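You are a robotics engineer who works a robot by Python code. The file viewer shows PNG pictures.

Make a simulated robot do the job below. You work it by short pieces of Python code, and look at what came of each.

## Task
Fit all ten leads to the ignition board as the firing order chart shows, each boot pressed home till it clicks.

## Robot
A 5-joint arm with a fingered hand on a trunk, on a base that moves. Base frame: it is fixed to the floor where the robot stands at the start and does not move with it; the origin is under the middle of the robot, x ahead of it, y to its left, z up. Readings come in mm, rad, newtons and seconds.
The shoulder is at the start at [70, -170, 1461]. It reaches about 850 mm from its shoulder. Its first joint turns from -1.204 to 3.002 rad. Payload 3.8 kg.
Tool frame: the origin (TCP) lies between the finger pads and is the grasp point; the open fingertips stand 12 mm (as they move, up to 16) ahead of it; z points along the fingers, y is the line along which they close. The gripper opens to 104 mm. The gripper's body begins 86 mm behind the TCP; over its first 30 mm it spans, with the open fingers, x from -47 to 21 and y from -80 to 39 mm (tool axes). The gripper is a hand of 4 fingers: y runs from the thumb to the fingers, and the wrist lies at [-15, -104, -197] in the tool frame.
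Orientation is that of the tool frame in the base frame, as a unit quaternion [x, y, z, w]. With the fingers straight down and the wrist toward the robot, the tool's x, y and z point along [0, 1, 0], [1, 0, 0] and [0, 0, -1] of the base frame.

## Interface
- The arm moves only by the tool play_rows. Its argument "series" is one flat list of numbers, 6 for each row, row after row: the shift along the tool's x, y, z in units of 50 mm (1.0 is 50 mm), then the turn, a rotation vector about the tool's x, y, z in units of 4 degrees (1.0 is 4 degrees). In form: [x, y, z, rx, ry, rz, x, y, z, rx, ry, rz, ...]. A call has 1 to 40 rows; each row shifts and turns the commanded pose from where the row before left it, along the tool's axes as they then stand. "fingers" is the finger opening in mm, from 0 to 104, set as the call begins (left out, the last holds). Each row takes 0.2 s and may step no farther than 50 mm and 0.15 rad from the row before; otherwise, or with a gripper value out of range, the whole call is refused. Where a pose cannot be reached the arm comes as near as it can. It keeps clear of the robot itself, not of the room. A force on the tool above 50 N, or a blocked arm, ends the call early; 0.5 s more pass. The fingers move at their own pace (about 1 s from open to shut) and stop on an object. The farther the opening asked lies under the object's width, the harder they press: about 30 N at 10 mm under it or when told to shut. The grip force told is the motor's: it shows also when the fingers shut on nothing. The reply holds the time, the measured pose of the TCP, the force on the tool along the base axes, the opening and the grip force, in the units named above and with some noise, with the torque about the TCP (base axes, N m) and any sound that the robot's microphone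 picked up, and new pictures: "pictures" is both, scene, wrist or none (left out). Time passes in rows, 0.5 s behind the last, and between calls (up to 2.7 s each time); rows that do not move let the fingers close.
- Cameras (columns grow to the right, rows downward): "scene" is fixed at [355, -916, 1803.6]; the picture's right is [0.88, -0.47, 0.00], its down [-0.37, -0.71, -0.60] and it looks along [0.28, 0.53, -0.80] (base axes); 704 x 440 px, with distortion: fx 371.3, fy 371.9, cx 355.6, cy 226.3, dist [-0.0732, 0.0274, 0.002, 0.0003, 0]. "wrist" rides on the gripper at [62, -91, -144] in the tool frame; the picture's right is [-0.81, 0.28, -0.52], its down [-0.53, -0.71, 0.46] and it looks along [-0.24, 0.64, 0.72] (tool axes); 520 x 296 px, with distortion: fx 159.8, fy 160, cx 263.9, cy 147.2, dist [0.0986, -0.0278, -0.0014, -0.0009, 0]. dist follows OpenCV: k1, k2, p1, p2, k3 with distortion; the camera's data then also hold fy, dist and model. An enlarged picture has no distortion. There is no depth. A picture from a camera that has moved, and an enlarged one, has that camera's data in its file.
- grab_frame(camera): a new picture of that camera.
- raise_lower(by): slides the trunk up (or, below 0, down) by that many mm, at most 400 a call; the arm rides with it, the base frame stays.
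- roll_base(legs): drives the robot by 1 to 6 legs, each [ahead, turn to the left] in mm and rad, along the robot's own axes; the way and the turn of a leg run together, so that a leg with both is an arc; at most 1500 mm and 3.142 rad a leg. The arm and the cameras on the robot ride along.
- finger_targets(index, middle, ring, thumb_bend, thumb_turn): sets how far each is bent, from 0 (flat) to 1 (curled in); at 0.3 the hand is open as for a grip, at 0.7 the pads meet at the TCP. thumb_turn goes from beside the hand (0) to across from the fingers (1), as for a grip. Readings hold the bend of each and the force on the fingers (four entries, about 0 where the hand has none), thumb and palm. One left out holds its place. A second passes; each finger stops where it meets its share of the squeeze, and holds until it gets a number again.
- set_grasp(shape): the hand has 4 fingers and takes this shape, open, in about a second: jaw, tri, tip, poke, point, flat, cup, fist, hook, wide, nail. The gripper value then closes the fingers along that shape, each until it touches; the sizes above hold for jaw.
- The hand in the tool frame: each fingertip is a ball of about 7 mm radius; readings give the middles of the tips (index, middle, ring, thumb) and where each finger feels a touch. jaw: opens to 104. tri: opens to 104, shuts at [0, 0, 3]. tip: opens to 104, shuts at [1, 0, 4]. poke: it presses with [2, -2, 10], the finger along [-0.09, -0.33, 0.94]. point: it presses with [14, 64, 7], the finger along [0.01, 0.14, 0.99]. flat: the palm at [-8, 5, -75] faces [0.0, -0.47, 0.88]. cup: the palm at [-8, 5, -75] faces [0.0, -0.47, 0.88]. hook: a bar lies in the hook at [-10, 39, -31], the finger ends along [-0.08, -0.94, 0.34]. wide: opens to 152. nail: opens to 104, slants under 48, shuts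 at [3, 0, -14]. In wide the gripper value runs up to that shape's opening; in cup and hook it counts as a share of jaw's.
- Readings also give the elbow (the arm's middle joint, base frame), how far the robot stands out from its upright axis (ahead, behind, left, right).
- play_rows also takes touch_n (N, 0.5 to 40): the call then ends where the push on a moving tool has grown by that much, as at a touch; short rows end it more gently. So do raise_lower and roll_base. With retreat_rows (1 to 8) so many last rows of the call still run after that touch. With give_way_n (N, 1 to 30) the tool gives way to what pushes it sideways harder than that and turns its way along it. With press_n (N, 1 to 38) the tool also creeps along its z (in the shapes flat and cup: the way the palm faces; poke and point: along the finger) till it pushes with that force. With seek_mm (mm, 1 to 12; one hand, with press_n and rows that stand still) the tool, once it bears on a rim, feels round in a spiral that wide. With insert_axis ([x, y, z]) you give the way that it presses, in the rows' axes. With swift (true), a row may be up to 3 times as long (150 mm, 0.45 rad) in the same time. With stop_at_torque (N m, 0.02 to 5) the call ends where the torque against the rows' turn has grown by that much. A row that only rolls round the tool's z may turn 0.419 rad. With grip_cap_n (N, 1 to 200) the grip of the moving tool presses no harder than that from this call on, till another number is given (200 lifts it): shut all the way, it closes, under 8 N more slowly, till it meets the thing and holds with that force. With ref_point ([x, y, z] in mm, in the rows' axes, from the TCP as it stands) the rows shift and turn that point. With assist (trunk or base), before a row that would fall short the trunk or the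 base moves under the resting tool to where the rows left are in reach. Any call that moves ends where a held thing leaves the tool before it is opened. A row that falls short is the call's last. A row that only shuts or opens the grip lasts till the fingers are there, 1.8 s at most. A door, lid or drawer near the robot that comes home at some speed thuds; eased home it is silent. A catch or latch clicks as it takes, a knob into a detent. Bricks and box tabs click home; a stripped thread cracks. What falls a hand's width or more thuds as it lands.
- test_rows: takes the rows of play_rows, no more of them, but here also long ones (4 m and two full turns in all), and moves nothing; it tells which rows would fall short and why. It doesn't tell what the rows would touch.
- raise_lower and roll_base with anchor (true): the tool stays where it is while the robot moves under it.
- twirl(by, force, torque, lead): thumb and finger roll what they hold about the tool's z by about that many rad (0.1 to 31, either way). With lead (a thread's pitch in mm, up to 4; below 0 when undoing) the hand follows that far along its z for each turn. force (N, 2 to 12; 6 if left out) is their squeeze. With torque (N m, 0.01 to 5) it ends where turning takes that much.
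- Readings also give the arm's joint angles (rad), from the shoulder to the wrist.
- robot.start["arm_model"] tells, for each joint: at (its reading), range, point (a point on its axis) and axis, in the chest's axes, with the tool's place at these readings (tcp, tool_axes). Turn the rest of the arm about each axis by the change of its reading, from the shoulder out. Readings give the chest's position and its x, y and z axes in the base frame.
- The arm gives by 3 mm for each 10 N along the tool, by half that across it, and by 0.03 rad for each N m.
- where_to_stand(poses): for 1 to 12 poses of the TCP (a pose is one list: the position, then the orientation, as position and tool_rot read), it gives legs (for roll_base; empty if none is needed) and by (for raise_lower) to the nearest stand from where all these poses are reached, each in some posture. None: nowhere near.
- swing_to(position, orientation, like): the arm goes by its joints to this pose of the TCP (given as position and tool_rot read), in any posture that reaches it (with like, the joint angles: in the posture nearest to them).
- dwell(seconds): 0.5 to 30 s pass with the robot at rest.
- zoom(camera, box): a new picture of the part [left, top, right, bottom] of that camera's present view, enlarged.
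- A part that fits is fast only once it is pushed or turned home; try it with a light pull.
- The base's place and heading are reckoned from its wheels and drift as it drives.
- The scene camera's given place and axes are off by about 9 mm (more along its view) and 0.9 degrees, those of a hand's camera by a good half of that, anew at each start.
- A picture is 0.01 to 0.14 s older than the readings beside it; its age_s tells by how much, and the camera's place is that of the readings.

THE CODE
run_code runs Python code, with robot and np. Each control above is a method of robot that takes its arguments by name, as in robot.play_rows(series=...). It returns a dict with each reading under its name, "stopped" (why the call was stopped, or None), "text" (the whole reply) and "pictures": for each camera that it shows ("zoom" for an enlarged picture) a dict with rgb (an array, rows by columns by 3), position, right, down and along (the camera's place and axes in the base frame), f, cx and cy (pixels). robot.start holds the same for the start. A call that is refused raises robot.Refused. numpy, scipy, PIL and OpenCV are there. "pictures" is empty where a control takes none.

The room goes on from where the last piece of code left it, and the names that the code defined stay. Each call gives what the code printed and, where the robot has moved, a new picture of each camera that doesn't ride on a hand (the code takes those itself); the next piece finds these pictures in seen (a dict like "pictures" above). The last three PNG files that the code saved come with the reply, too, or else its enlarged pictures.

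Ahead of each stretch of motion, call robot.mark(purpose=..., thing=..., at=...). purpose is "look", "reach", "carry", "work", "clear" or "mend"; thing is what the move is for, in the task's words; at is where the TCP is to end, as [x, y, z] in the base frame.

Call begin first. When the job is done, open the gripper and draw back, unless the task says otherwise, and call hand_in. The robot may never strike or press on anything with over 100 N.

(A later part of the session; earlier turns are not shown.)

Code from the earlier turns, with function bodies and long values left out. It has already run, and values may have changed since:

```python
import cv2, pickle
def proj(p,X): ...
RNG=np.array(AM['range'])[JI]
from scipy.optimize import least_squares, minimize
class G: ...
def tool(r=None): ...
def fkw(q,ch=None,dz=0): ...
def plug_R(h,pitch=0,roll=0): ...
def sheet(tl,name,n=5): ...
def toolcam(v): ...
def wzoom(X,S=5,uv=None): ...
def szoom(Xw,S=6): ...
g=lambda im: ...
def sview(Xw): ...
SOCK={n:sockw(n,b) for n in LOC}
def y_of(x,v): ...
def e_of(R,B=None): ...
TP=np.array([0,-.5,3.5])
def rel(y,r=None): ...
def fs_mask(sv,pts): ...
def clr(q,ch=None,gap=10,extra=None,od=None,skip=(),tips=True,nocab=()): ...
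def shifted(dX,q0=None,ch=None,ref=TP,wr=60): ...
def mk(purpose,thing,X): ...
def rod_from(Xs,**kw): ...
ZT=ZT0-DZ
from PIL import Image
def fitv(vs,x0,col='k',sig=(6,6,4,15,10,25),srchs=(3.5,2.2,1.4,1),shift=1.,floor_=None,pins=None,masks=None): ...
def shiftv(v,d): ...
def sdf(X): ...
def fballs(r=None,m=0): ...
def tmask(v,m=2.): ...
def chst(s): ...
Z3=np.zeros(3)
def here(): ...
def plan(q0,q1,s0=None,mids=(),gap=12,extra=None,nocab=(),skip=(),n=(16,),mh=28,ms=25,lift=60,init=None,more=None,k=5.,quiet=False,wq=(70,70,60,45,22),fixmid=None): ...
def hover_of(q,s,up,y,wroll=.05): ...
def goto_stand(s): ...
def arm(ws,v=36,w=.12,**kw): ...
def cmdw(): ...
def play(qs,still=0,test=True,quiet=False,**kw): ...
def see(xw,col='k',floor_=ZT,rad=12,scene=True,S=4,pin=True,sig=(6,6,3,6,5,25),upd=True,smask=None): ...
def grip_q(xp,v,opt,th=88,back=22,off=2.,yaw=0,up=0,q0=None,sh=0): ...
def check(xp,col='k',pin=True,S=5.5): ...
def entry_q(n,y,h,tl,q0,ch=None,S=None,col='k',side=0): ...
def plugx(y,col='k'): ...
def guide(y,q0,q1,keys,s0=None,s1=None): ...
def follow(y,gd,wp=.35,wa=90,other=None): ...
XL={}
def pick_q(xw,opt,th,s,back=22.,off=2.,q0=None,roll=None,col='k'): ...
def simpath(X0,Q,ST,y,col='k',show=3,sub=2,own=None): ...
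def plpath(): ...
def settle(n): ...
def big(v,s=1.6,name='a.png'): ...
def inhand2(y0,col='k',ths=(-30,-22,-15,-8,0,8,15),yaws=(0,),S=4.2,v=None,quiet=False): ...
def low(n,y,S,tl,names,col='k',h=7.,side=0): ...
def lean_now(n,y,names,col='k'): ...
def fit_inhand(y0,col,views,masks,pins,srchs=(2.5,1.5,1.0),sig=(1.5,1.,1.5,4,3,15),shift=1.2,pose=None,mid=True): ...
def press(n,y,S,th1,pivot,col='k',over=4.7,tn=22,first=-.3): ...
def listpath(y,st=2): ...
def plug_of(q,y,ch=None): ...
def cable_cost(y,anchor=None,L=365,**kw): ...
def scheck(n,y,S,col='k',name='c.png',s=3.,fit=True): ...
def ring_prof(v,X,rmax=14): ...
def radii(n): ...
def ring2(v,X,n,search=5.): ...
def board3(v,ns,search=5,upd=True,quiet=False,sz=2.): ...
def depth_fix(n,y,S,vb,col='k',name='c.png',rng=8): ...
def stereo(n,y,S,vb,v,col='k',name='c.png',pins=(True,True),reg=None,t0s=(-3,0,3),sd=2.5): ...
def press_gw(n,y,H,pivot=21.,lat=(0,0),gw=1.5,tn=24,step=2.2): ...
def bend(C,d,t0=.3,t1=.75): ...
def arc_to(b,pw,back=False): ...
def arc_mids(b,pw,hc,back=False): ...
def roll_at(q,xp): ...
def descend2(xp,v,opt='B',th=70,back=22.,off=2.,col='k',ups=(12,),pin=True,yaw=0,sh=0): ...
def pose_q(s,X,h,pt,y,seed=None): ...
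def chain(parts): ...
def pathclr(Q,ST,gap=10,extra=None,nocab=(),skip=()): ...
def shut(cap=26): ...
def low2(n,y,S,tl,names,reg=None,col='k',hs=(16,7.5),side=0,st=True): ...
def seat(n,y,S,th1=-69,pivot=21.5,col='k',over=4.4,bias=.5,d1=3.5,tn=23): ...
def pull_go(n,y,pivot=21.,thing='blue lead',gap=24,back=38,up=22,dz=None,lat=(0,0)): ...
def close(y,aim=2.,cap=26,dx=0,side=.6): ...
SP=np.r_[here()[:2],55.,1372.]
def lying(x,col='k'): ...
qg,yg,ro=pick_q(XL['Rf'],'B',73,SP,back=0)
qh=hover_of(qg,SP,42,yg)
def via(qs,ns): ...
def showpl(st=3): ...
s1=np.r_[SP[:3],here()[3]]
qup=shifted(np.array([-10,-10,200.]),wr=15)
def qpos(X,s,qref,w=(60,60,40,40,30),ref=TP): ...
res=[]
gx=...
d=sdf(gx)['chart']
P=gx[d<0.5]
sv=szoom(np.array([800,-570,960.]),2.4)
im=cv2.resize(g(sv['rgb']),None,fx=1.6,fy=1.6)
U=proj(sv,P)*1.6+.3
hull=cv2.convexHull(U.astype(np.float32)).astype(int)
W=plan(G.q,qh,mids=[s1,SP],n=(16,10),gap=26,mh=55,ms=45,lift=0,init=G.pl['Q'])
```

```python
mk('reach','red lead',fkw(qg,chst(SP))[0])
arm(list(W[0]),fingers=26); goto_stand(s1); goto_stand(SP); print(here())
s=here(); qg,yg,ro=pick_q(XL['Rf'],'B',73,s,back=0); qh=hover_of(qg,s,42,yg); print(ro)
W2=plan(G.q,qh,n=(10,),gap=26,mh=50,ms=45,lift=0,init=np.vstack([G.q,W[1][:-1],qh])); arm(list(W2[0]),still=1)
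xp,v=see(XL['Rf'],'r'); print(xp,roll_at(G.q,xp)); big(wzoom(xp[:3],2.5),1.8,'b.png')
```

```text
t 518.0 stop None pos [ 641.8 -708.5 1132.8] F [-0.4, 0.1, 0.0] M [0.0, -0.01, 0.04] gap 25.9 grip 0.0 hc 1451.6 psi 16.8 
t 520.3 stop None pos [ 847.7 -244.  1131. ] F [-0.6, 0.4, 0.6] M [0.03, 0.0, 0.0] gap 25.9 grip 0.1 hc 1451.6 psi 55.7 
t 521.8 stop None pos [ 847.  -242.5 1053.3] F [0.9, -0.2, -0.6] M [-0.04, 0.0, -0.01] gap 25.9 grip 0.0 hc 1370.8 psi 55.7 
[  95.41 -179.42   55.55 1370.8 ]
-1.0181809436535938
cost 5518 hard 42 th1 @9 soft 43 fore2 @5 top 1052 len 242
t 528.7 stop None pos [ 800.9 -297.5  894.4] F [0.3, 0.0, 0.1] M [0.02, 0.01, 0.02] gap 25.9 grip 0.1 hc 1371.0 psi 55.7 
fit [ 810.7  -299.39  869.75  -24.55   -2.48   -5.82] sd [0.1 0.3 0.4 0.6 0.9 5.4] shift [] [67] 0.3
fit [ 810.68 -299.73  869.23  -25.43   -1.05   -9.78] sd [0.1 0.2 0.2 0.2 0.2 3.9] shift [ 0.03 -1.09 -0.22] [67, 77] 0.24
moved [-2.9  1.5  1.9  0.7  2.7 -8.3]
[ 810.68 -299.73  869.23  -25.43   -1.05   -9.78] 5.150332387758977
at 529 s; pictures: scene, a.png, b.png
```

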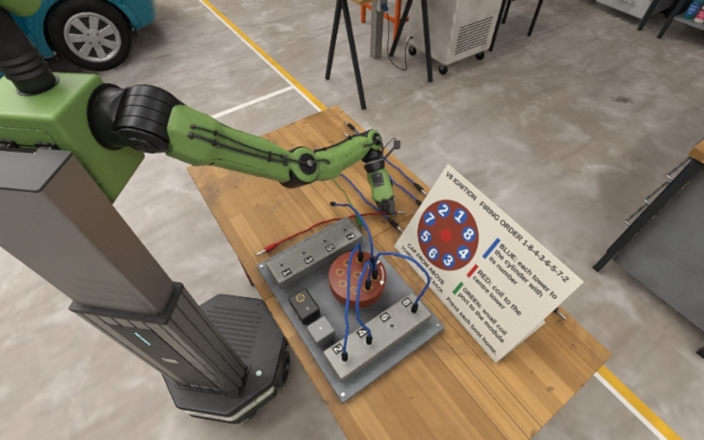

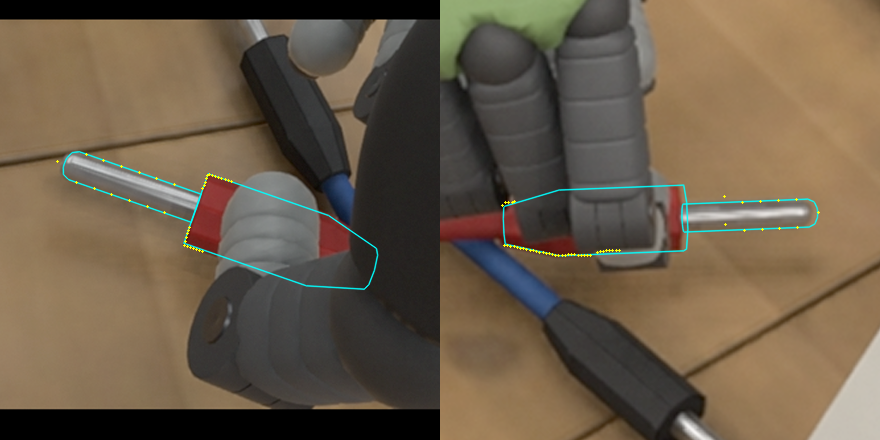

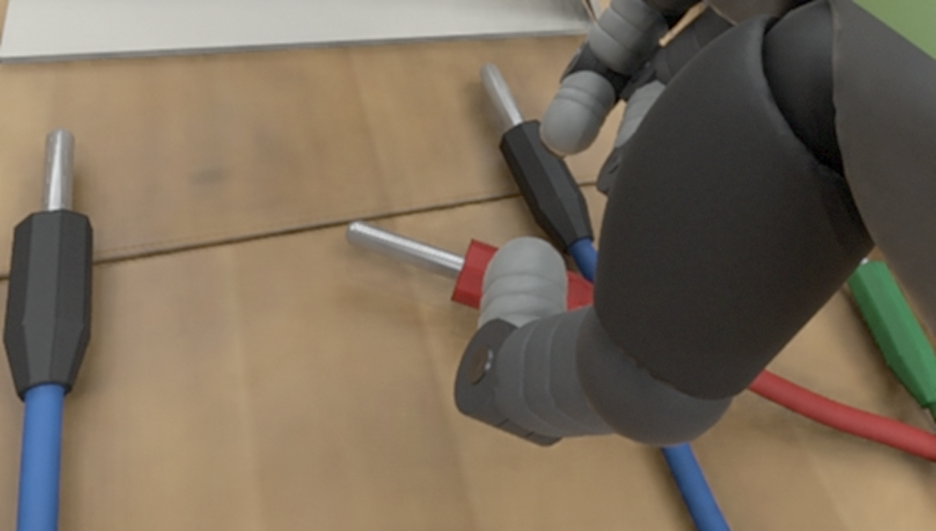

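```python
qs=[grip_q(xp,v,'B',th=73,back=b_,off=2.,up=u) for b_,u in ((-4,14),(-5,4),(0,2.5),(10,2),(22,1.5))]
for q in qs: print(q.round(2),'roll %.1f'%roll_at(q,xp),clr(q,gap=26))
r=arm(qs,v=9,still=1,touch_n=8)
x,y=check(xp,'r'); big(wzoom(xp[:3],2.5),1.8,'b.png')
```

```text
[ 0.5   0.74  0.52 -1.56  2.54] roll 1.5 ((15.9, 'th1', 'table'), (92.3, 'fore2', '1'))
[ 0.54  0.74  0.43 -1.47  2.54] roll -0.3 ((6.9, 'idx1', 'table'), (91.9, 'fore2', '1'))
[ 0.52  0.73  0.46 -1.5   2.55] roll 0.3 ((5.7, 'th1', 'table'), (90.0, 'fore2', '1'))
[ 0.48  0.72  0.53 -1.56  2.57] roll 1.8 ((4.1, 'th1', 'table'), (85.9, 'palm', '1'))
[ 0.44  0.71  0.61 -1.62  2.59] roll 3.2 ((2.4, 'th1', 'table'), (75.3, 'palm', '1'))
t 532.0 stop None pos [ 791.7 -294.5  859.9] F [2.0, -2.6, 4.7] M [-0.14, 0.1, 0.11] gap 27.1 grip 0.0 hc 1375.1 psi 55.7 {'touch': [[-5.2, 38.1, -13.9], None, None, None]}
fit [ 807.57 -300.98  871.41  -25.57   -0.25   35.15] sd [0.1 0.3 0.4 0.6 0.8 2.4] shift [] [104] 0.36
[ 20.72  -1.6   -5.63 -72.33   0.27   0.  ]
   index back 20.7 boot outward by 2.2 side 23.2
   middle back 40.8 boot outward by 30.6 side -2.4
   thumb back 21.1 boot outward by 3.8 side -19.7
at 532 s; pictures: scene, c.png, b.png
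```

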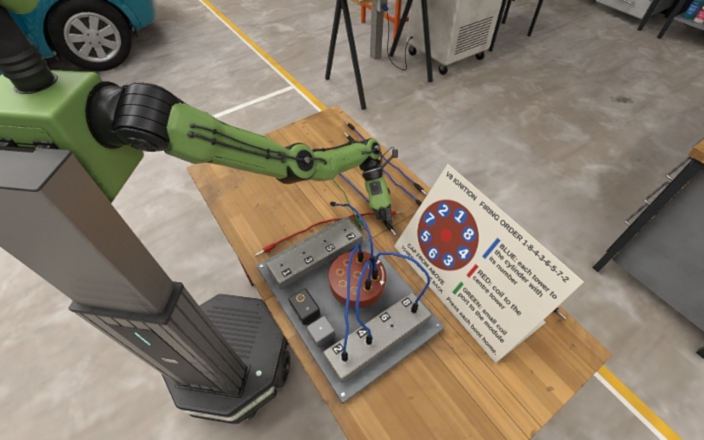

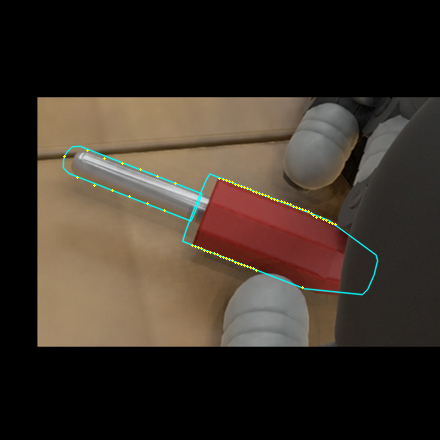

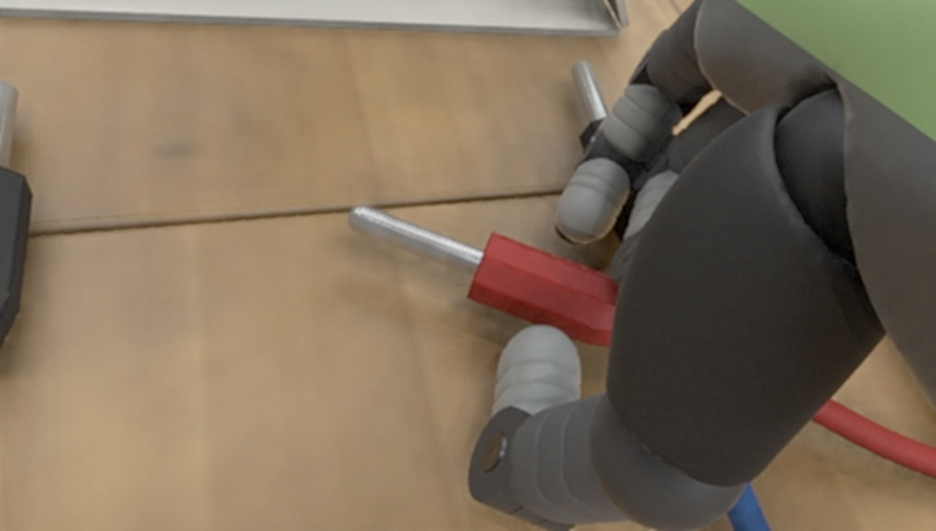

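```python
print(G.last['finger forces'],G.last['fingertips'],G.last.get('mean force'))
sv=szoom(np.array([795,-310,875.]),6); big(sv,1.8,'a.png')
x2=x.copy(); x2[:3]-=2.4*plug_R(*x[3:5])[:,0]; x,y=check(x2,'r')
```

```text
[5.5, 0.1, 0.0, 0.1, 0.0, 0.1] [[1.6, 21.5, -14.0], [-8.8, -4.2, -47.2], [-24.9, -7.2, -56.8], [1.9, -21.4, -15.6]] None
fit [ 806.05 -299.15  872.74  -24.52   -1.27   38.49] sd [0.1 0.3 0.4 0.4 0.5 1.9] shift [] [112] 0.31
[ 19.09  -2.52  -7.6  -73.42  -0.72   0.  ]
   index back 18.9 boot outward by 1.1 side 23.8
   middle back 38.0 boot outward by 30.0 side -2.2
   thumb back 18.5 boot outward by 2.8 side -19.1
at 532 s; pictures: a.png, c.png
```

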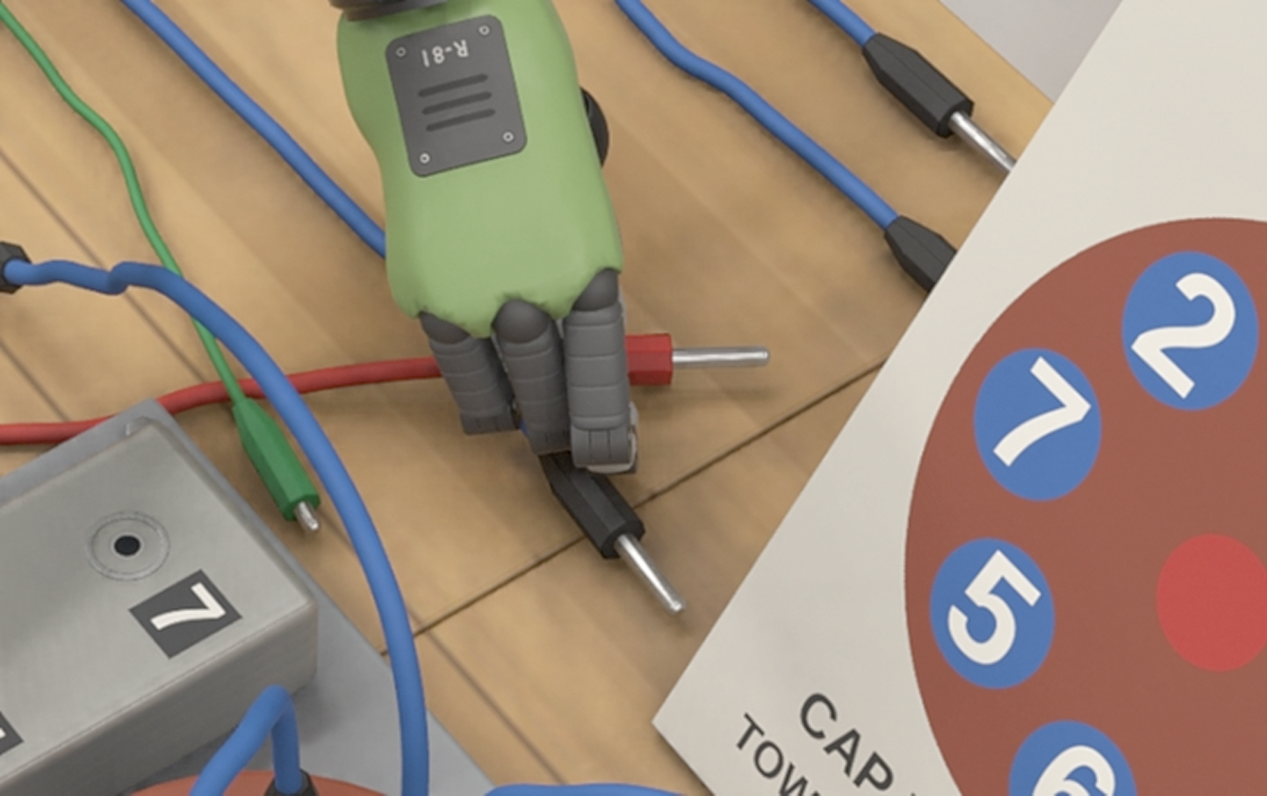

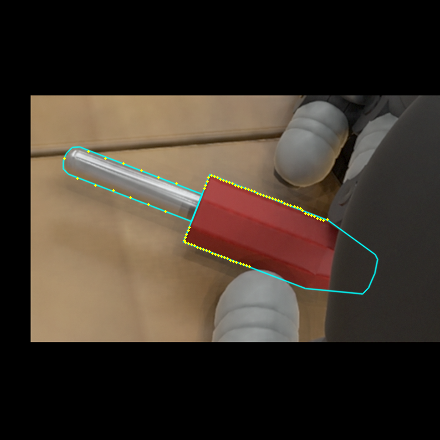

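```python
print(G.od)
v=G.v; sv=shiftv(sview(XL['Rf'][:3]),[0,0,-1.])
x1=x.copy(); r_=x1[:3]-v['position']; x1[:3]+=r_/np.linalg.norm(r_)*3.5
x1=fitv([v,sv],x1,'r',sig=(3,3,2,3,3,25),floor_=ZT+1,masks=[tmask(v),fs_mask(sv,fballs(m=1))],pins=[True,True],srchs=(2,1.4,.9),shift=1.5); sheet(G.tl,'c.png'); y=y_of(x1,v); print(y); rel(y)
print(tool()[0],cmdw()[0],toolcam(v)[0])
```

```text
[12.18  4.91 -3.82]
fit [ 805.6  -300.73  870.5   -23.61   -2.99   30.81] sd [0.1 0.1 0.2 0.3 0.3 4.3] shift [-0.49 -0.05 -0.16] [113, 57] 0.47
[ 18.64  -1.03  -5.31 -75.18  -1.52   0.  ]
   index back 19.3 boot outward by 4.0 side 22.0
   middle back 37.1 boot outward by 33.5 side -4.2
   thumb back 18.3 boot outward by 5.7 side -20.9
[ 791.7 -294.5  859.9] [ 792.44 -293.19  859.28] [ 790.34 -295.34  859.8 ]
at 532 s; pictures: c.png
```

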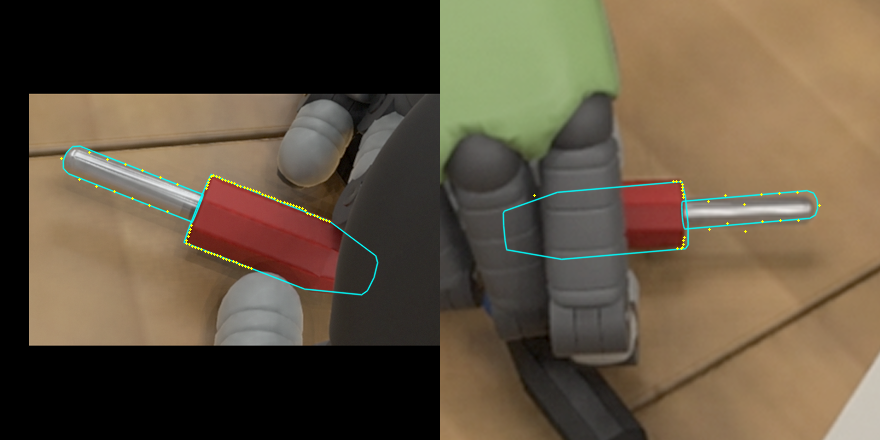

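```python
xp=x1.copy()
qs=[grip_q(xp,v,'B',th=74,back=b_,off=2.,up=u) for b_,u in ((15,2.2),(14,0),(18,-.2),(22.5,-.2))]
for q in qs: print(q.round(2),'roll %.1f'%roll_at(q,xp),clr(q,gap=26),(fkw(q)[0]-cmdw()[0]).round(1))
r=play(qs,still=2,touch_n=9,test=False); print(r['finger forces'],r['fingertips'])
def check2(xp,xw,col='k',pin=True,floor_=ZT):
    p,R=tool(); v=wzoom(p+R@np.array([8,0,-10]),5.5); sv=shiftv(sview(xw[:3]),[0,0,-1.])
    x=fitv([v,sv],xp,col,sig=(3,3,2,3,3,25),floor_=floor_+1,masks=[tmask(v),fs_mask(sv,fballs(m=1))],pins=[pin,pin],srchs=(3,2,1.4,.9),shift=1.5); sheet(G.tl,'c.png'); y=y_of(x,v); print(y); rel(y); G.v=v; return x,y
x,y=check2(xp,XL['Rf'],'r')
```

```text
[ 0.41  0.71  0.64 -1.6   2.59] roll 2.7 ((3.0, 'th1', 'table'), (75.8, 'palm', '1')) [ 2.8 -1.1 -0.2]
[ 0.41  0.71  0.62 -1.58  2.59] roll 2.3 ((1.3, 'th1', 'table'), (77.6, 'palm', '1')) [ 4.3 -1.8 -2.2]
[ 0.4   0.7   0.64 -1.6   2.6 ] roll 2.7 ((0.6, 'th1', 'table'), (74.0, 'palm', '1')) [ 0.7 -0.3 -2.6]
[ 0.39  0.7   0.67 -1.62  2.6 ] roll 3.2 ((0.0, 'th1', 'table'), (69.9, 'palm', '1')) [-3.4  1.4 -2.9]
t 533.4 stop None pos [ 789.6 -290.8  856.9] F [1.3, -1.3, 3.4] M [-0.06, 0.15, 0.08] gap 25.6 grip 0.0 hc 1374.0 psi 55.7 {'mean force': [1.77, -0.77, 3.67], 'touch': [[-6.6, 38.2, -17.2], None, None, None]}
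[3.4, 0.1, 0.1, 0.0, 0.0, 0.1] [[2.6, 20.1, -13.1], [-8.8, -4.2, -47.2], [-24.9, -7.2, -56.8], [1.9, -21.4, -15.6]]
fit [ 808.35 -297.9   868.86  -24.05   -0.16   31.66] sd [0.  0.1 0.2 0.2 0.3 2.7] shift [-2.22 -0.37 -1.25] [79, 70] 0.56
[ 22.    -1.67  -4.35 -71.11   0.4    0.  ]
   index back 21.0 boot outward by 2.0 side 21.9
   middle back 43.0 boot outward by 30.6 side -2.2
   thumb back 22.8 boot outward by 4.1 side -19.6
at 533 s; pictures: scene, c.png
```

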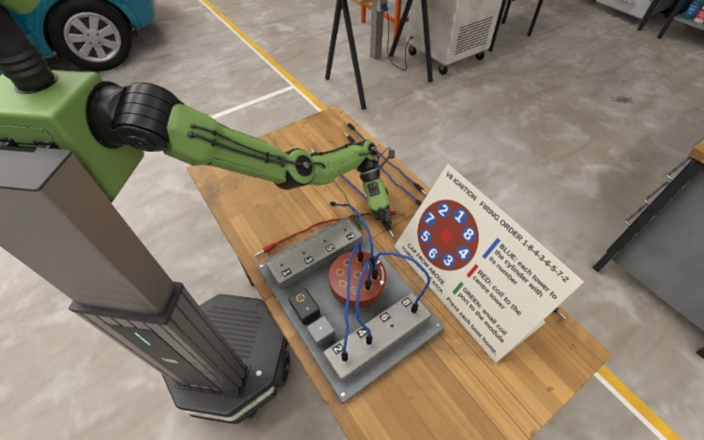

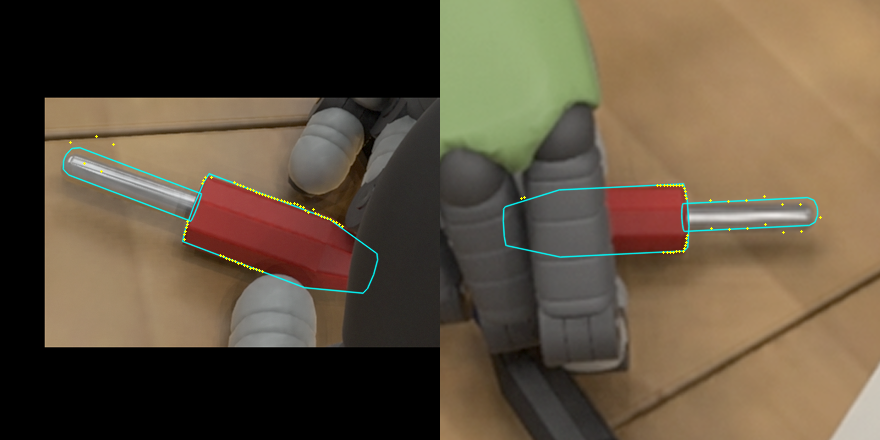

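```python
r=close(y,aim=1.8); y=inhand2(y,'r',ths=(-8,0,8)); rel(y)
```

```text
t 534.9 stop None pos [ 791.  -290.1  855.6] F [0.4, 0.5, 0.2] M [-0.01, 0.01, 0.02] gap 9.1 grip 26.1 hc 1374.0 psi 55.7 {'mean force': [-0.22, -0.07, 0.95], 'touch': [[4.1, 7.1, -13.9], None, None, [2.0, -9.1, -15.2]]}
   [22.5, 0.0, 0.1, 0.0, 22.9, 0.0] [[4.5, 10.1, -14.0], [-9.0, -2.6, -51.9], [-24.9, -7.4, -61.0], [2.6, -14.0, -16.4]] [0.75, 0.96, 0.99, 0.5, 1.0]
in hand [ 23.4  -2.   -7.5 -70.6  -1.1  -8.6] ([86], 0.25)
   index back 20.2 boot outward by -0.1 side 11.7
   middle back 45.2 boot outward by 31.2 side -1.5
   thumb back 22.3 boot outward by 1.5 side -12.4
at 535 s; pictures: scene, a.png
```

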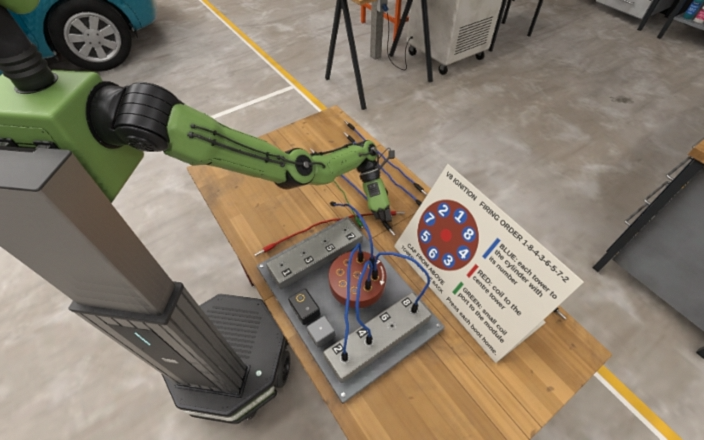

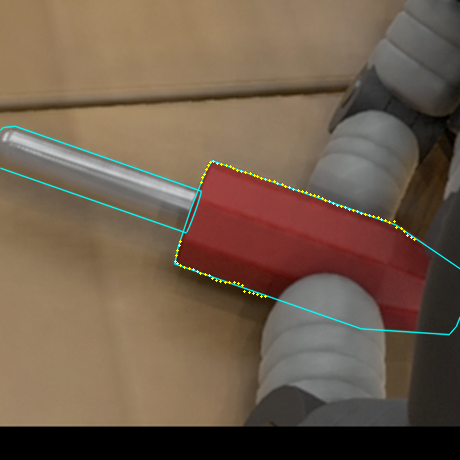

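```python
yR=y.copy(); yR[:3]+=[-.6,1.2,1.6]; yR[5]=0
X0=np.array([[785,-280,866],[740,-265,864],[698,-256,864],[660,-252,864],[630,-246,864],[590,-240,864],[540,-240,864],[490,-238,864],[435,-236,867],[365,-243,866.]])
s0=here(); sU=np.r_[s0[:3],1440.]; print(s0,plug_of(G.q,yR,chst(s0)).round(1))
for X,h,pt in (((915,-215,1150),-5,10),((915,-215,1150),10,10),((915,-200,1150),25,10),((900,-150,1160),40,10),((900,-150,1160),40,25),((850,-50,1200),60,25),((700,50,1220),100,30),((550,120,1220),150,35),((430,160,1200),190,45),((430,160,1200),190,70)):
    L_=pose_q(sU,X,h,pt,yR); print(X,h,pt,[q.round(2) for q in L_])
```

```text
[  97.68 -179.71   55.47 1374.  ] [ 819.5 -295.9  868.3  -23.     0.2   -3. ]
(915, -215, 1150) -5 10 [array([ 0.8 ,  0.87,  0.8 , -1.89,  2.  ]), array([-0.9 ,  1.71,  0.91,  0.86, -1.5 ])]
(915, -215, 1150) 10 10 [array([ 0.62,  0.9 ,  1.02, -1.86,  1.81])]
(915, -200, 1150) 25 10 [array([ 0.47,  0.92,  1.22, -1.77,  1.67])]
(900, -150, 1160) 40 10 [array([ 0.38,  0.91,  1.42, -1.72,  1.54])]
(900, -150, 1160) 40 25 [array([ 0.75,  0.84,  1.01, -1.86,  1.24])]
(850, -50, 1200) 60 25 []
(700, 50, 1220) 100 30 [array([ 0.14,  0.68,  1.09,  1.44, -0.3 ])]
(550, 120, 1220) 150 35 []
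(430, 160, 1200) 190 45 []
(430, 160, 1200) 190 70 []
at 535 s; pictures: none, as the robot has not moved
```

```python
SCs=np.r_[s0[:2],12.,1440.]
qC,e=entry_q('C',yR,24,0,[-.48,.7,1.6,.2,-.7],ch=chst(SCs),S=SOCK['C']); print(qC,e,clr(qC,chst(SCs),od=Z3))
for X in ((560,-200,1200),(560,-200,1100),(560,-300,1150),(600,-120,1200),(650,-100,1200)):
  for h,pt in ((120,30),(150,30),(120,50),(150,55),(180,55),(150,75)):
    L_=pose_q(SCs,X,h,pt,yR,seed=qC); print(X,h,pt,[(q.round(2),round(e_of(fkw(q,chst(SCs))[1]))) for q in L_])
```

```text
[-0.58  0.93  1.64  0.41 -0.58] -4.884140400640152 ((19.9, 'th1', 'boot T4'), (1.8, 'ring1', '2'))
(560, -200, 1200) 120 30 []
(560, -200, 1200) 150 30 []
(560, -200, 1200) 120 50 []
(560, -200, 1200) 150 55 []
(560, -200, 1200) 180 55 []
(560, -200, 1200) 150 75 []
(560, -200, 1100) 120 30 [(array([ 0.07, -0.09,  2.31, -1.66, -0.41]), -57)]
(560, -200, 1100) 150 30 []
(560, -200, 1100) 120 50 [(array([-0.17, -0.19,  2.38, -1.18, -0.87]), -41)]
(560, -200, 1100) 150 55 [(array([-0.03, -0.2 ,  2.36, -1.47, -1.13]), -31)]
(560, -200, 1100) 180 55 [(array([ 0.06, -0.21,  2.31, -1.66, -1.4 ]), -19)]
(560, -200, 1100) 150 75 []
(560, -300, 1150) 120 30 [(array([-0.49,  0.96,  2.04,  0.34,  0.48]), -6), (array([-0.51,  1.11,  2.26, -0.16,  0.66]), -18)]
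(560, -300, 1150) 150 30 []
(560, -300, 1150) 120 50 [(array([-0.52,  1.05,  2.15,  0.19,  0.19]), -6), (array([-0.51,  1.05,  2.31, -0.19,  0.25]), -16)]
(560, -300, 1150) 150 55 []
(560, -300, 1150) 180 55 []
(560, -300, 1150) 150 75 []
(600, -120, 1200) 120 30 []
(600, -120, 1200) 150 30 []
(600, -120, 1200) 120 50 []
(600, -120, 1200) 150 55 []
(600, -120, 1200) 180 55 []
(600, -120, 1200) 150 75 []
(650, -100, 1200) 120 30 [(array([ 0.38, -0.28,  2.12, -1.55, -0.55]), -39)]
(650, -100, 1200) 150 30 []
(650, -100, 1200) 120 50 []
(650, -100, 1200) 150 55 []
(650, -100, 1200) 180 55 []
(650, -100, 1200) 150 75 []
at 535 s; pictures: none, as the robot has not moved
```

```python
SCs=np.r_[s0[:2],9.,1440.]
qC,e=entry_q('C',yR,24,0,[-.48,.7,1.6,.2,-.7],ch=chst(SCs),S=SOCK['C']); print(qC,e,clr(qC,chst(SCs),od=Z3))
for X,h,pt in (((510,-412,1080),160,70),((510,-412,1080),160,55),((510,-412,1100),140,55),((510,-400,1080),120,60),((520,-400,1060),140,70),((520,-400,1060),120,80)):
    for q in pose_q(SCs,X,h,pt,yR,seed=qC): print(X,h,pt,q.round(2),'at 55:',plug_of(q,yR,chst(sU))[:5].round(),clr(q,chst(SCs),od=Z3))
for X,h,pt in (((860,-90,1120),55,10),((860,-90,1120),55,25),((800,-40,1110),80,15),((740,-20,1110),100,20),((740,-20,1110),100,40),((620,-30,1100),150,30),((620,-30,1100),150,50),((560,-60,1080),190,60)):
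    print(X,h,pt,[q.round(2) for q in pose_q(sU,X,h,pt,yR)])
```

```text
[-0.52  0.81  1.74  0.19 -0.63] -15.048594480418588 ((22.1, 'th1', 'boot T4'), (2.6, 'idx1', '2'))
(510, -412, 1080) 160 70 [-0.75  1.39  1.87  0.65 -0.14] at 55: [ 550.  -41. 1080. -154.   70.] ((119.5, 'th1', 'boot T2'), (52.4, 'th1', '2'))
(510, -412, 1080) 160 55 [-0.75  1.46  1.89  0.55  0.18] at 55: [ 550.  -41. 1080. -154.   55.] ((115.7, 'th1', 'boot T2'), (49.0, 'th1', '2'))
(510, -412, 1080) 160 55 [-0.76  1.53  2.34 -0.53  0.42] at 55: [ 550.  -41. 1080. -154.   55.] ((128.8, 'idx1', 'boot T2'), (64.6, 'th1', '2'))
(510, -412, 1100) 140 55 [-0.67  1.28  1.77  0.84  0.12] at 55: [ 550.  -41. 1100. -174.   55.] ((126.8, 'th1', 'boot T2'), (53.9, 'th1', '2'))
(510, -400, 1080) 120 60 [-0.66  1.09  1.79  0.77 -0.09] at 55: [ 541.  -32. 1080.  166.   60.] ((115.9, 'th1', 'boot T2'), (57.4, 'th1', '2'))
(520, -400, 1060) 140 70 [-0.71  1.17  1.96  0.37 -0.18] at 55: [ 548.  -25. 1060. -174.   70.] ((103.7, 'th1', 'boot T2'), (52.0, 'th1', '2'))
(520, -400, 1060) 120 80 [-0.71  1.09  1.94  0.45 -0.42] at 55: [ 548.  -25. 1060.  166.   80.] ((107.2, 'th1', 'boot T2'), (54.4, 'th1', '2'))
(860, -90, 1120) 55 10 [array([ 0.26,  0.83,  1.57, -1.61,  1.47])]
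(860, -90, 1120) 55 25 [array([ 0.55,  0.75,  1.29, -1.81,  1.17])]
(800, -40, 1110) 80 15 [array([ 0.08,  0.82,  1.82, -1.43,  1.24])]
(740, -20, 1110) 100 20 [array([-0.13,  0.9 ,  2.02, -1.22,  1.12])]
(740, -20, 1110) 100 40 [array([ 0.08,  0.7 ,  0.78,  1.51, -0.27])]
(620, -30, 1100) 150 30 [array([-0.26,  0.79,  1.24,  1.3 ,  0.33])]
(620, -30, 1100) 150 50 [array([ 0.07,  0.55,  2.23, -1.83, -0.  ]), array([-0.49,  1.14,  2.31, -0.94,  0.59]), array([-1.03,  2.28,  2.32, -1.18,  1.88]), array([-0.42,  0.97,  1.47,  1.06,  0.07])]
(560, -60, 1080) 190 60 [array([-0.72,  1.3 ,  1.73,  0.85,  0.01])]
at 535 s; pictures: none, as the robot has not moved
```

```python
qm=pose_q(SCs,(520,-400,1075),140,68,yR,seed=qC)[0]
keys=[((890,-265,1040),-12,8),((915,-215,1150),10,12),((865,-90,1135),55,15),((745,-15,1115),100,25),((620,-15,1100),145,50)]
qk=[]; q=G.q
for X,h,pt in keys: q=pose_q(sU,X,h,pt,yR,seed=q)[0]; qk.append(q); print(q.round(2))
init=via([G.q]+qk+[qm],(5,5,5,5,5,5)); gd=guide(yR,G.q,qm,keys,sU,sU)
W=plan(G.q,qm,sU,n=(30,),extra=plugx(yR,'r'),more=follow(yR,gd,wp=.6,wa=45),lift=0,init=init,mh=40,ms=35); listpath(yR,3)
Qr=G.pl['Q'].copy()
Q,ST=chain([(G.q,s0,sU),(Qr,sU),(qm,sU,SCs),(np.linspace(qm,qC,6),SCs)])
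out=simpath(X0,Q,ST,yR,'r',show=3)
```

```text
[ 0.62  0.82  0.65 -1.7   2.2 ]
[ 0.66  0.89  0.98 -1.87  1.77]
[ 0.37  0.82  1.51 -1.69  1.34]
[-0.03  0.83  2.   -1.33  0.95]
[-0.38  0.94  2.31 -1.01  0.41]
cost 7628 hard 64 idx2 @1 soft 64 elbow @1 top 1138 len 691
[  55. 1440.] [ 820. -296.  934.  -23.    0.] [ 0.39  0.7   0.66 -1.61  2.6 ] e -26
[  55. 1440.] [ 868. -277. 1007.  -14.    4.] [ 0.49  0.78  0.73 -1.69  2.34] e -17
[  55. 1440.] [ 900. -251. 1084.   -4.    7.] [ 0.56  0.86  0.87 -1.79  2.09] e -6
[  55. 1440.] [ 912. -213. 1139.   11.    8.] [ 0.56  0.89  1.07 -1.84  1.85] e 8
[  55. 1440.] [ 898. -153. 1146.   33.   12.] [ 0.47  0.87  1.3  -1.79  1.57] e 29
[  55. 1440.] [ 863.  -91. 1136.   57.   14.] [ 0.32  0.83  1.55 -1.67  1.35] e 49
[  55. 1440.] [ 810.  -43. 1125.   80.   18.] [ 0.12  0.84  1.81 -1.47  1.17] e 69
[  55. 1440.] [ 745.  -19. 1116.  103.   24.] [-0.12  0.91  2.01 -1.2   1.04] e -51
[  55. 1440.] [ 679.   -8. 1104.  130.   35.] [-0.36  1.07  2.13 -0.84  0.86] e -23
[  55. 1440.] [ 612.   -2. 1084.  170.   50.] [-0.56  1.23  2.09 -0.25  0.46] e 15
[  55. 1440.] [ 548.  -25. 1075. -174.   68.] [-0.7   1.23  1.91  0.52 -0.12] e 52
 0.0 plug [ 820. -296.  890.  -23.    0.] tail [ 386. -112.  868.] pitch -2 cab (34, '1') hand 19 ring2 chart 118
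 3.0 plug [ 820. -296.  934.  -23.    0.] tail [ 393. -115.  867.] pitch -0 cab (13, '1') hand 20 ring2 chart 118
 3.5 plug [ 829. -293.  946.  -22.    1.] tail [ 401. -119.  866.] pitch 1 cab (6, '1') hand 20 ring2 chart 119
 4.0 plug [ 837. -290.  958.  -20.    2.] tail [ 410. -123.  865.] pitch 3 cab (3, '1') hand 20 ring2 chart 120
 4.5 plug [ 846. -287.  970.  -19.    2.] tail [ 419. -127.  864.] pitch 5 cab (6, '1') hand 21 ring2 chart 121
 6.0 plug [ 868. -277. 1007.  -14.    4.] tail [ 450. -139.  862.] pitch 11 cab (19, '1') hand 21 ring2 chart 125
 9.0 plug [ 900. -251. 1084.   -4.    7.] tail [ 513. -163.  862.] pitch 28 cab (36, '1') hand 22 ring2 chart 139
12.0 plug [ 912. -213. 1139.   11.    8.] tail [ 567. -184.  862.] pitch 43 cab (31, '1') hand 23 ring2 chart 166
15.0 plug [ 898. -153. 1146.   33.   12.] tail [ 581. -191.  862.] pitch 47 cab (26, '1') hand 24 ring2 chart 197
18.0 plug [ 863.  -91. 1136.   57.   14.] tail [ 581. -192.  862.] pitch 44 cab (19, '1') hand 24 ring2 chart 201
21.0 plug [ 810.  -43. 1125.   80.   18.] tail [ 581. -193.  862.] pitch 40 cab (15, '1') hand 24 ring2 chart 203
24.0 plug [ 745.  -19. 1116.  103.   24.] tail [ 581. -194.  862.] pitch 38 cab (14, '1') hand 24 ring2 chart 211
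27.0 plug [ 679.   -8. 1104.  130.   35.] tail [ 582. -195.  862.] pitch 39 cab (19, '1') hand 25 ring1 chart 231
29.5 plug [ 623.   -1. 1087.  163.   48.] tail [ 614. -198.  862.] pitch 42 cab (10, '1') hand 25 ring1 chart 237
30.0 plug [ 612.   -2. 1084.  170.   50.] tail [ 624. -197.  862.] pitch 43 cab (6, '1') hand 25 ring1 chart 234
30.5 plug [ 601.   -3. 1080.  176.   53.] tail [ 633. -196.  862.] pitch 44 cab (4, '1') hand 25 ring1 chart 231
31.0 plug [ 590.   -5. 1078. -179.   55.] tail [ 640. -194.  862.] pitch 45 cab (3, '1') hand 24 ring1 chart 230
31.5 plug [ 580.   -8. 1075. -175.   58.] tail [ 644. -193.  862.] pitch 48 cab (4, '1') hand 24 ring1 chart 230
32.0 plug [ 569.  -13. 1074. -172.   62.] tail [ 647. -192.  862.] pitch 51 cab (5, '1') hand 23 ring1 chart 230
32.5 plug [ 559.  -18. 1074. -171.   65.] tail [ 648. -192.  862.] pitch 54 cab (5, '1') hand 22 ring1 chart 229
33.0 plug [ 548.  -25. 1075. -174.   68.] tail [ 649. -192.  862.] pitch 59 cab (5, '1') hand 21 ring1 chart 229
33.5 plug [ 553.  -41. 1075. -175.   68.] tail [ 649. -192.  862.] pitch 59 cab (7, '1') hand 21 ring1 chart 229
34.0 plug [ 558.  -56. 1075. -177.   68.] tail [ 650. -192.  862.] pitch 59 cab (9, '1') hand 22 ring1 chart 229
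34.5 plug [ 562.  -72. 1075. -179.   68.] tail [ 651. -192.  862.] pitch 58 cab (10, '1') hand 22 ring1 chart 228
35.0 plug [ 565.  -87. 1075.  179.   68.] tail [ 651. -192.  862.] pitch 57 cab (11, '1') hand 23 ring1 chart 228
36.0 plug [ 570. -119. 1075.  175.   68.] tail [ 652. -192.  862.] pitch 56 cab (14, '1') hand 24 ring1 chart 227
39.0 plug [ 573. -216. 1075.  163.   68.] tail [ 654. -193.  862.] pitch 52 cab (18, '1') hand 26 ring2 chart 183
42.0 plug [ 556. -310. 1075.  152.   68.] tail [ 657. -193.  862.] pitch 53 cab (19, '1') hand 26 ring2 chart 162
45.0 plug [ 520. -400. 1075.  140.   68.] tail [ 742. -330.  862.] pitch 61 cab (44, '1') hand 27 ring2 chart 57
48.0 plug [ 555. -438. 1048.  123.   78.] tail [ 748. -346.  862.] pitch 64 cab (46, '2') hand 25 ring2 chart 37
49.5 plug [ 572. -463. 1024.  109.   85.] tail [ 750. -346.  862.] pitch 72 cab (11, '2') hand 22 ring2 chart 41
50.0 plug [ 575. -470. 1015.  104.   86.] tail [ 751. -346.  862.] pitch 76 cab (3, '2') hand 21 ring2 chart 45
50.5 plug [ 578. -476. 1006.   99.   88.] tail [ 751. -345.  862.] pitch 81 cab (4, '2') hand 19 ring2 chart 51
51.0 plug [ 581. -481.  996.   30.   90.] tail [ 752. -345.  862.] pitch 84 cab (9, '2') hand 18 ring2 chart 56
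at 535 s; pictures: none, as the robot has not moved
```

```python
qm=pose_q(SCs,(515,-405,1035),170,84,yR,seed=qC)[0]; print(qm,plug_of(qm,yR,chst(sU)).round())
keys=[((930,-280,1030),-12,-8),((1040,-235,1140),5,-15),((990,-80,1140),35,-5),((860,10,1120),70,12),((725,20,1095),105,30),((615,5,1065),150,55)]
qk=[]; q=G.q
for X,h,pt in keys:
    L_=pose_q(sU,X,h,pt,yR,seed=q); print([a.round(2) for a in L_]); q=L_[0] if L_ else q; qk.append(q)
```

```text
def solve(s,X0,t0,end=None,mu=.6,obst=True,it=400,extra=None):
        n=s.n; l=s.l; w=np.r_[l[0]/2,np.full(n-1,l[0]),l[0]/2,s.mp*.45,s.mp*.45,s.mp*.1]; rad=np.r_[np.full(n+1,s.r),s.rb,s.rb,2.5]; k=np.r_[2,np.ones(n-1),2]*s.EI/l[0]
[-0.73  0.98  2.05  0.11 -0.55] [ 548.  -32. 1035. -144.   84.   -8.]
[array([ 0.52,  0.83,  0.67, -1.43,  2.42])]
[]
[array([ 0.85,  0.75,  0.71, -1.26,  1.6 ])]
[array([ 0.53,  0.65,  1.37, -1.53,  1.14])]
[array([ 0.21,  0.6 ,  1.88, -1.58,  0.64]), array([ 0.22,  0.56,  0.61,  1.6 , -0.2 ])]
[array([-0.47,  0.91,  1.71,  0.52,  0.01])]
at 535 s; pictures: none, as the robot has not moved
```

```python
_rf0=rod_from
def rod_from(Xs,**kw):
    R=_rf0(Xs,**kw)
    if getattr(G,'lying',False):
        n=R.n; l=R.l; R.N=np.r_[l[0]/2,np.full(n-1,l[0]),l[0]/2,R.mp*.45,R.mp*.45,R.mp*.1]; R.Xp=R.pts(R.T,np.array(Xs[0],float))
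    return R
keys=[((930,-275,1030),-10,-10),((1015,-200,1145),12,-20),((985,-75,1145),38,-8),((860,10,1120),70,12),((725,20,1095),105,30),((615,5,1065),150,55)]
qk=[]; q=G.q
for X,h,pt in keys[:5]:
    L_=pose_q(sU,X,h,pt,yR,seed=q); print([a.round(2) for a in L_]); q=L_[0] if L_ else q; qk.append(q)
qk.append(np.array([-.35,.8,2.2,-.8,.1]))
init=via([G.q]+qk+[qm],(5,5,4,5,5,5,5)); gd=guide(yR,G.q,qm,keys,sU,sU)
W=plan(G.q,qm,sU,n=(34,),extra=plugx(yR,'r'),more=follow(yR,gd,wp=.8,wa=45),lift=0,init=init,mh=40,ms=35); listpath(yR,3)
Qr=G.pl['Q'].copy()
Q,ST=chain([([G.q],s0),(G.q,s0,sU),(Qr,sU),(qm,sU,SCs),(np.linspace(qm,qC,6),SCs)]); G.lying=True
out=simpath(X0,Q,ST,yR,'r',show=3); G.lying=False; Xs=settle('C')
```

```text
[array([ 0.47,  0.83,  0.75, -1.42,  2.44])]
[array([ 0.63,  0.89,  0.81, -1.19,  2.12])]
[array([ 0.73,  0.76,  0.88, -1.26,  1.64])]
[array([ 0.53,  0.65,  1.37, -1.53,  1.14])]
[array([ 0.21,  0.6 ,  1.88, -1.58,  0.64]), array([ 0.22,  0.56,  0.61,  1.6 , -0.2 ])]
cost 7910 hard 57 idx2 @3 soft 64 elbow @1 top 1129 len 871
[  55. 1440.] [ 820. -296.  934.  -23.    0.] [ 0.39  0.7   0.66 -1.61  2.6 ] e -26
[  55. 1440.] [ 893. -286.  994.  -16.   -5.] [ 0.45  0.79  0.7  -1.5   2.5 ] e -15
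[  55. 1440.] [ 957. -263. 1063.   -7.  -12.] [ 0.53  0.86  0.74 -1.38  2.37] e -4
[  55. 1440.] [1004. -220. 1128.    5.  -19.] [ 0.6   0.89  0.8  -1.25  2.22] e 8
[  55. 1440.] [1008. -150. 1147.   23.  -17.] [ 0.64  0.85  0.86 -1.2   1.96] e 24
[  55. 1440.] [ 978.  -72. 1145.   41.  -10.] [ 0.64  0.77  1.   -1.24  1.66] e 40
[  55. 1440.] [ 919.  -16. 1133.   59.    0.] [ 0.55  0.71  1.23 -1.35  1.37] e 56
[  55. 1440.] [ 843.   11. 1117.   78.   11.] [ 0.37  0.68  1.54 -1.41  1.11] e 71
[  55. 1440.] [ 765.   19. 1103.   99.   22.] [ 0.13  0.7   1.84 -1.31  0.85] e -61
[  55. 1440.] [ 690.   18. 1087.  123.   34.] [-0.14  0.76  2.05 -1.03  0.58] e -32
[  55. 1440.] [ 622.    7. 1066.  152.   52.] [-0.41  0.87  2.14 -0.6   0.21] e -2
[  55. 1440.] [ 565.  -19. 1041. -170.   76.] [-0.65  0.96  2.09 -0.07 -0.34] e 32
 0.0 plug [ 820. -296.  868.  -23.    0.] tail [ 356. -239.  868.] pitch -1 cab (45, '1') hand 16 ring2 chart 118
 3.0 plug [ 820. -296.  934.  -23.    0.] tail [ 364. -237.  867.] pitch -0 cab (26, '1') hand 19 ring2 chart 118
 6.0 plug [ 869. -290.  974.  -18.   -4.] tail [ 420. -235.  865.] pitch 3 cab (21, '1') hand 19 ring2 chart 114
 9.0 plug [ 937. -272. 1039.  -10.  -10.] tail [ 507. -236.  862.] pitch 10 cab (24, '1') hand 20 ring2 chart 118
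12.0 plug [ 992. -237. 1111.    1.  -17.] tail [ 598. -238.  862.] pitch 22 cab (31, '1') hand 20 ring2 chart 145
15.0 plug [1011. -176. 1145.   16.  -19.] tail [ 646. -235.  862.] pitch 29 cab (38, '1') hand 21 ring2 chart 176
18.0 plug [ 991.  -96. 1146.   36.  -12.] tail [ 655. -234.  862.] pitch 33 cab (39, '1') hand 21 ring2 chart 188
21.0 plug [ 942.  -32. 1138.   53.   -3.] tail [ 655. -234.  862.] pitch 32 cab (39, '1') hand 22 ring2 chart 188
24.0 plug [ 869.    6. 1122.   72.    8.] tail [ 653. -236.  861.] pitch 35 cab (39, '1') hand 22 ring2 chart 184
27.0 plug [ 791.   18. 1107.   92.   18.] tail [ 651. -237.  861.] pitch 39 cab (38, '1') hand 22 ring2 chart 180
30.0 plug [ 714.   19. 1092.  115.   30.] tail [ 651. -239.  861.] pitch 41 cab (35, '1') hand 23 ring2 chart 185
33.0 plug [ 644.   12. 1073.  142.   46.] tail [ 651. -240.  862.] pitch 45 cab (27, '1') hand 25 ring2 chart 184
36.0 plug [ 583.   -8. 1049.  175.   67.] tail [ 652. -240.  862.] pitch 53 cab (15, '1') hand 23 ring1 chart 184
37.0 plug [ 565.  -19. 1041. -170.   76.] tail [ 653. -239.  862.] pitch 59 cab (9, '1') hand 22 ring1 chart 184
37.5 plug [ 557.  -25. 1038. -160.   80.] tail [ 653. -239.  862.] pitch 64 cab (6, '1') hand 21 ring1 chart 184
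38.0 plug [ 548.  -32. 1035. -144.   84.] tail [ 653. -239.  862.] pitch 69 cab (2, '1') hand 19 ring1 chart 184
38.5 plug [ 553.  -48. 1035. -145.   84.] tail [ 661. -246.  873.] pitch 70 cab (9, '1') hand 20 ring1 chart 177
39.0 plug [ 557.  -63. 1035. -147.   84.] tail [ 661. -246.  873.] pitch 71 cab (13, '1') hand 21 ring1 chart 176
42.0 plug [ 571. -158. 1035. -159.   84.] tail [ 663. -247.  873.] pitch 59 cab (33, '1') hand 24 ring1 chart 174
45.0 plug [ 566. -254. 1035. -171.   84.] tail [ 665. -248.  873.] pitch 56 cab (36, '1') hand 24 ring2 chart 173
48.0 plug [ 542. -347. 1035.  178.   84.] tail [ 666. -247.  873.] pitch 70 cab (29, '1') hand 22 ring2 chart 170
51.0 plug [ 515. -405. 1035.  170.   84.] tail [ 668. -246.  873.] pitch 74 cab (13, '1') hand 21 ring2 chart 168
53.0 plug [ 545. -438. 1020.  172.   87.] tail [ 676. -241.  862.] pitch 74 cab (11, '1') hand 18 ring2 chart 169
53.5 plug [ 551. -446. 1016.  172.   87.] tail [ 676. -241.  862.] pitch 74 cab (10, '1') hand 17 ring2 chart 169
54.0 plug [ 558. -454. 1012.  173.   88.] tail [ 677. -241.  862.] pitch 73 cab (8, '1') hand 17 ring2 chart 169
54.5 plug [ 564. -461. 1008.  174.   89.] tail [ 677. -240.  862.] pitch 72 cab (6, '1') hand 16 ring2 chart 169
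55.0 plug [ 570. -468. 1004.  175.   89.] tail [ 677. -240.  862.] pitch 71 cab (5, '1') hand 15 ring2 chart 169
55.5 plug [ 575. -475. 1000.  176.   90.] tail [ 677. -240.  862.] pitch 70 cab (2, '1') hand 15 ring2 chart 169
56.0 plug [ 581. -481.  996.   30.   90.] tail [ 677. -239.  862.] pitch 69 cab (1, '1') hand 14 ring2 chart 169
tail [ 679. -235.  862.] rear [ 670. -257.  925.] top 1072.0 [('1', np.float64(4.0)), ('8', np.float64(46.0)), ('4', np.float64(46.0)), ('2', np.float64(2.0))]
at 535 s; pictures: none, as the robot has not moved
```

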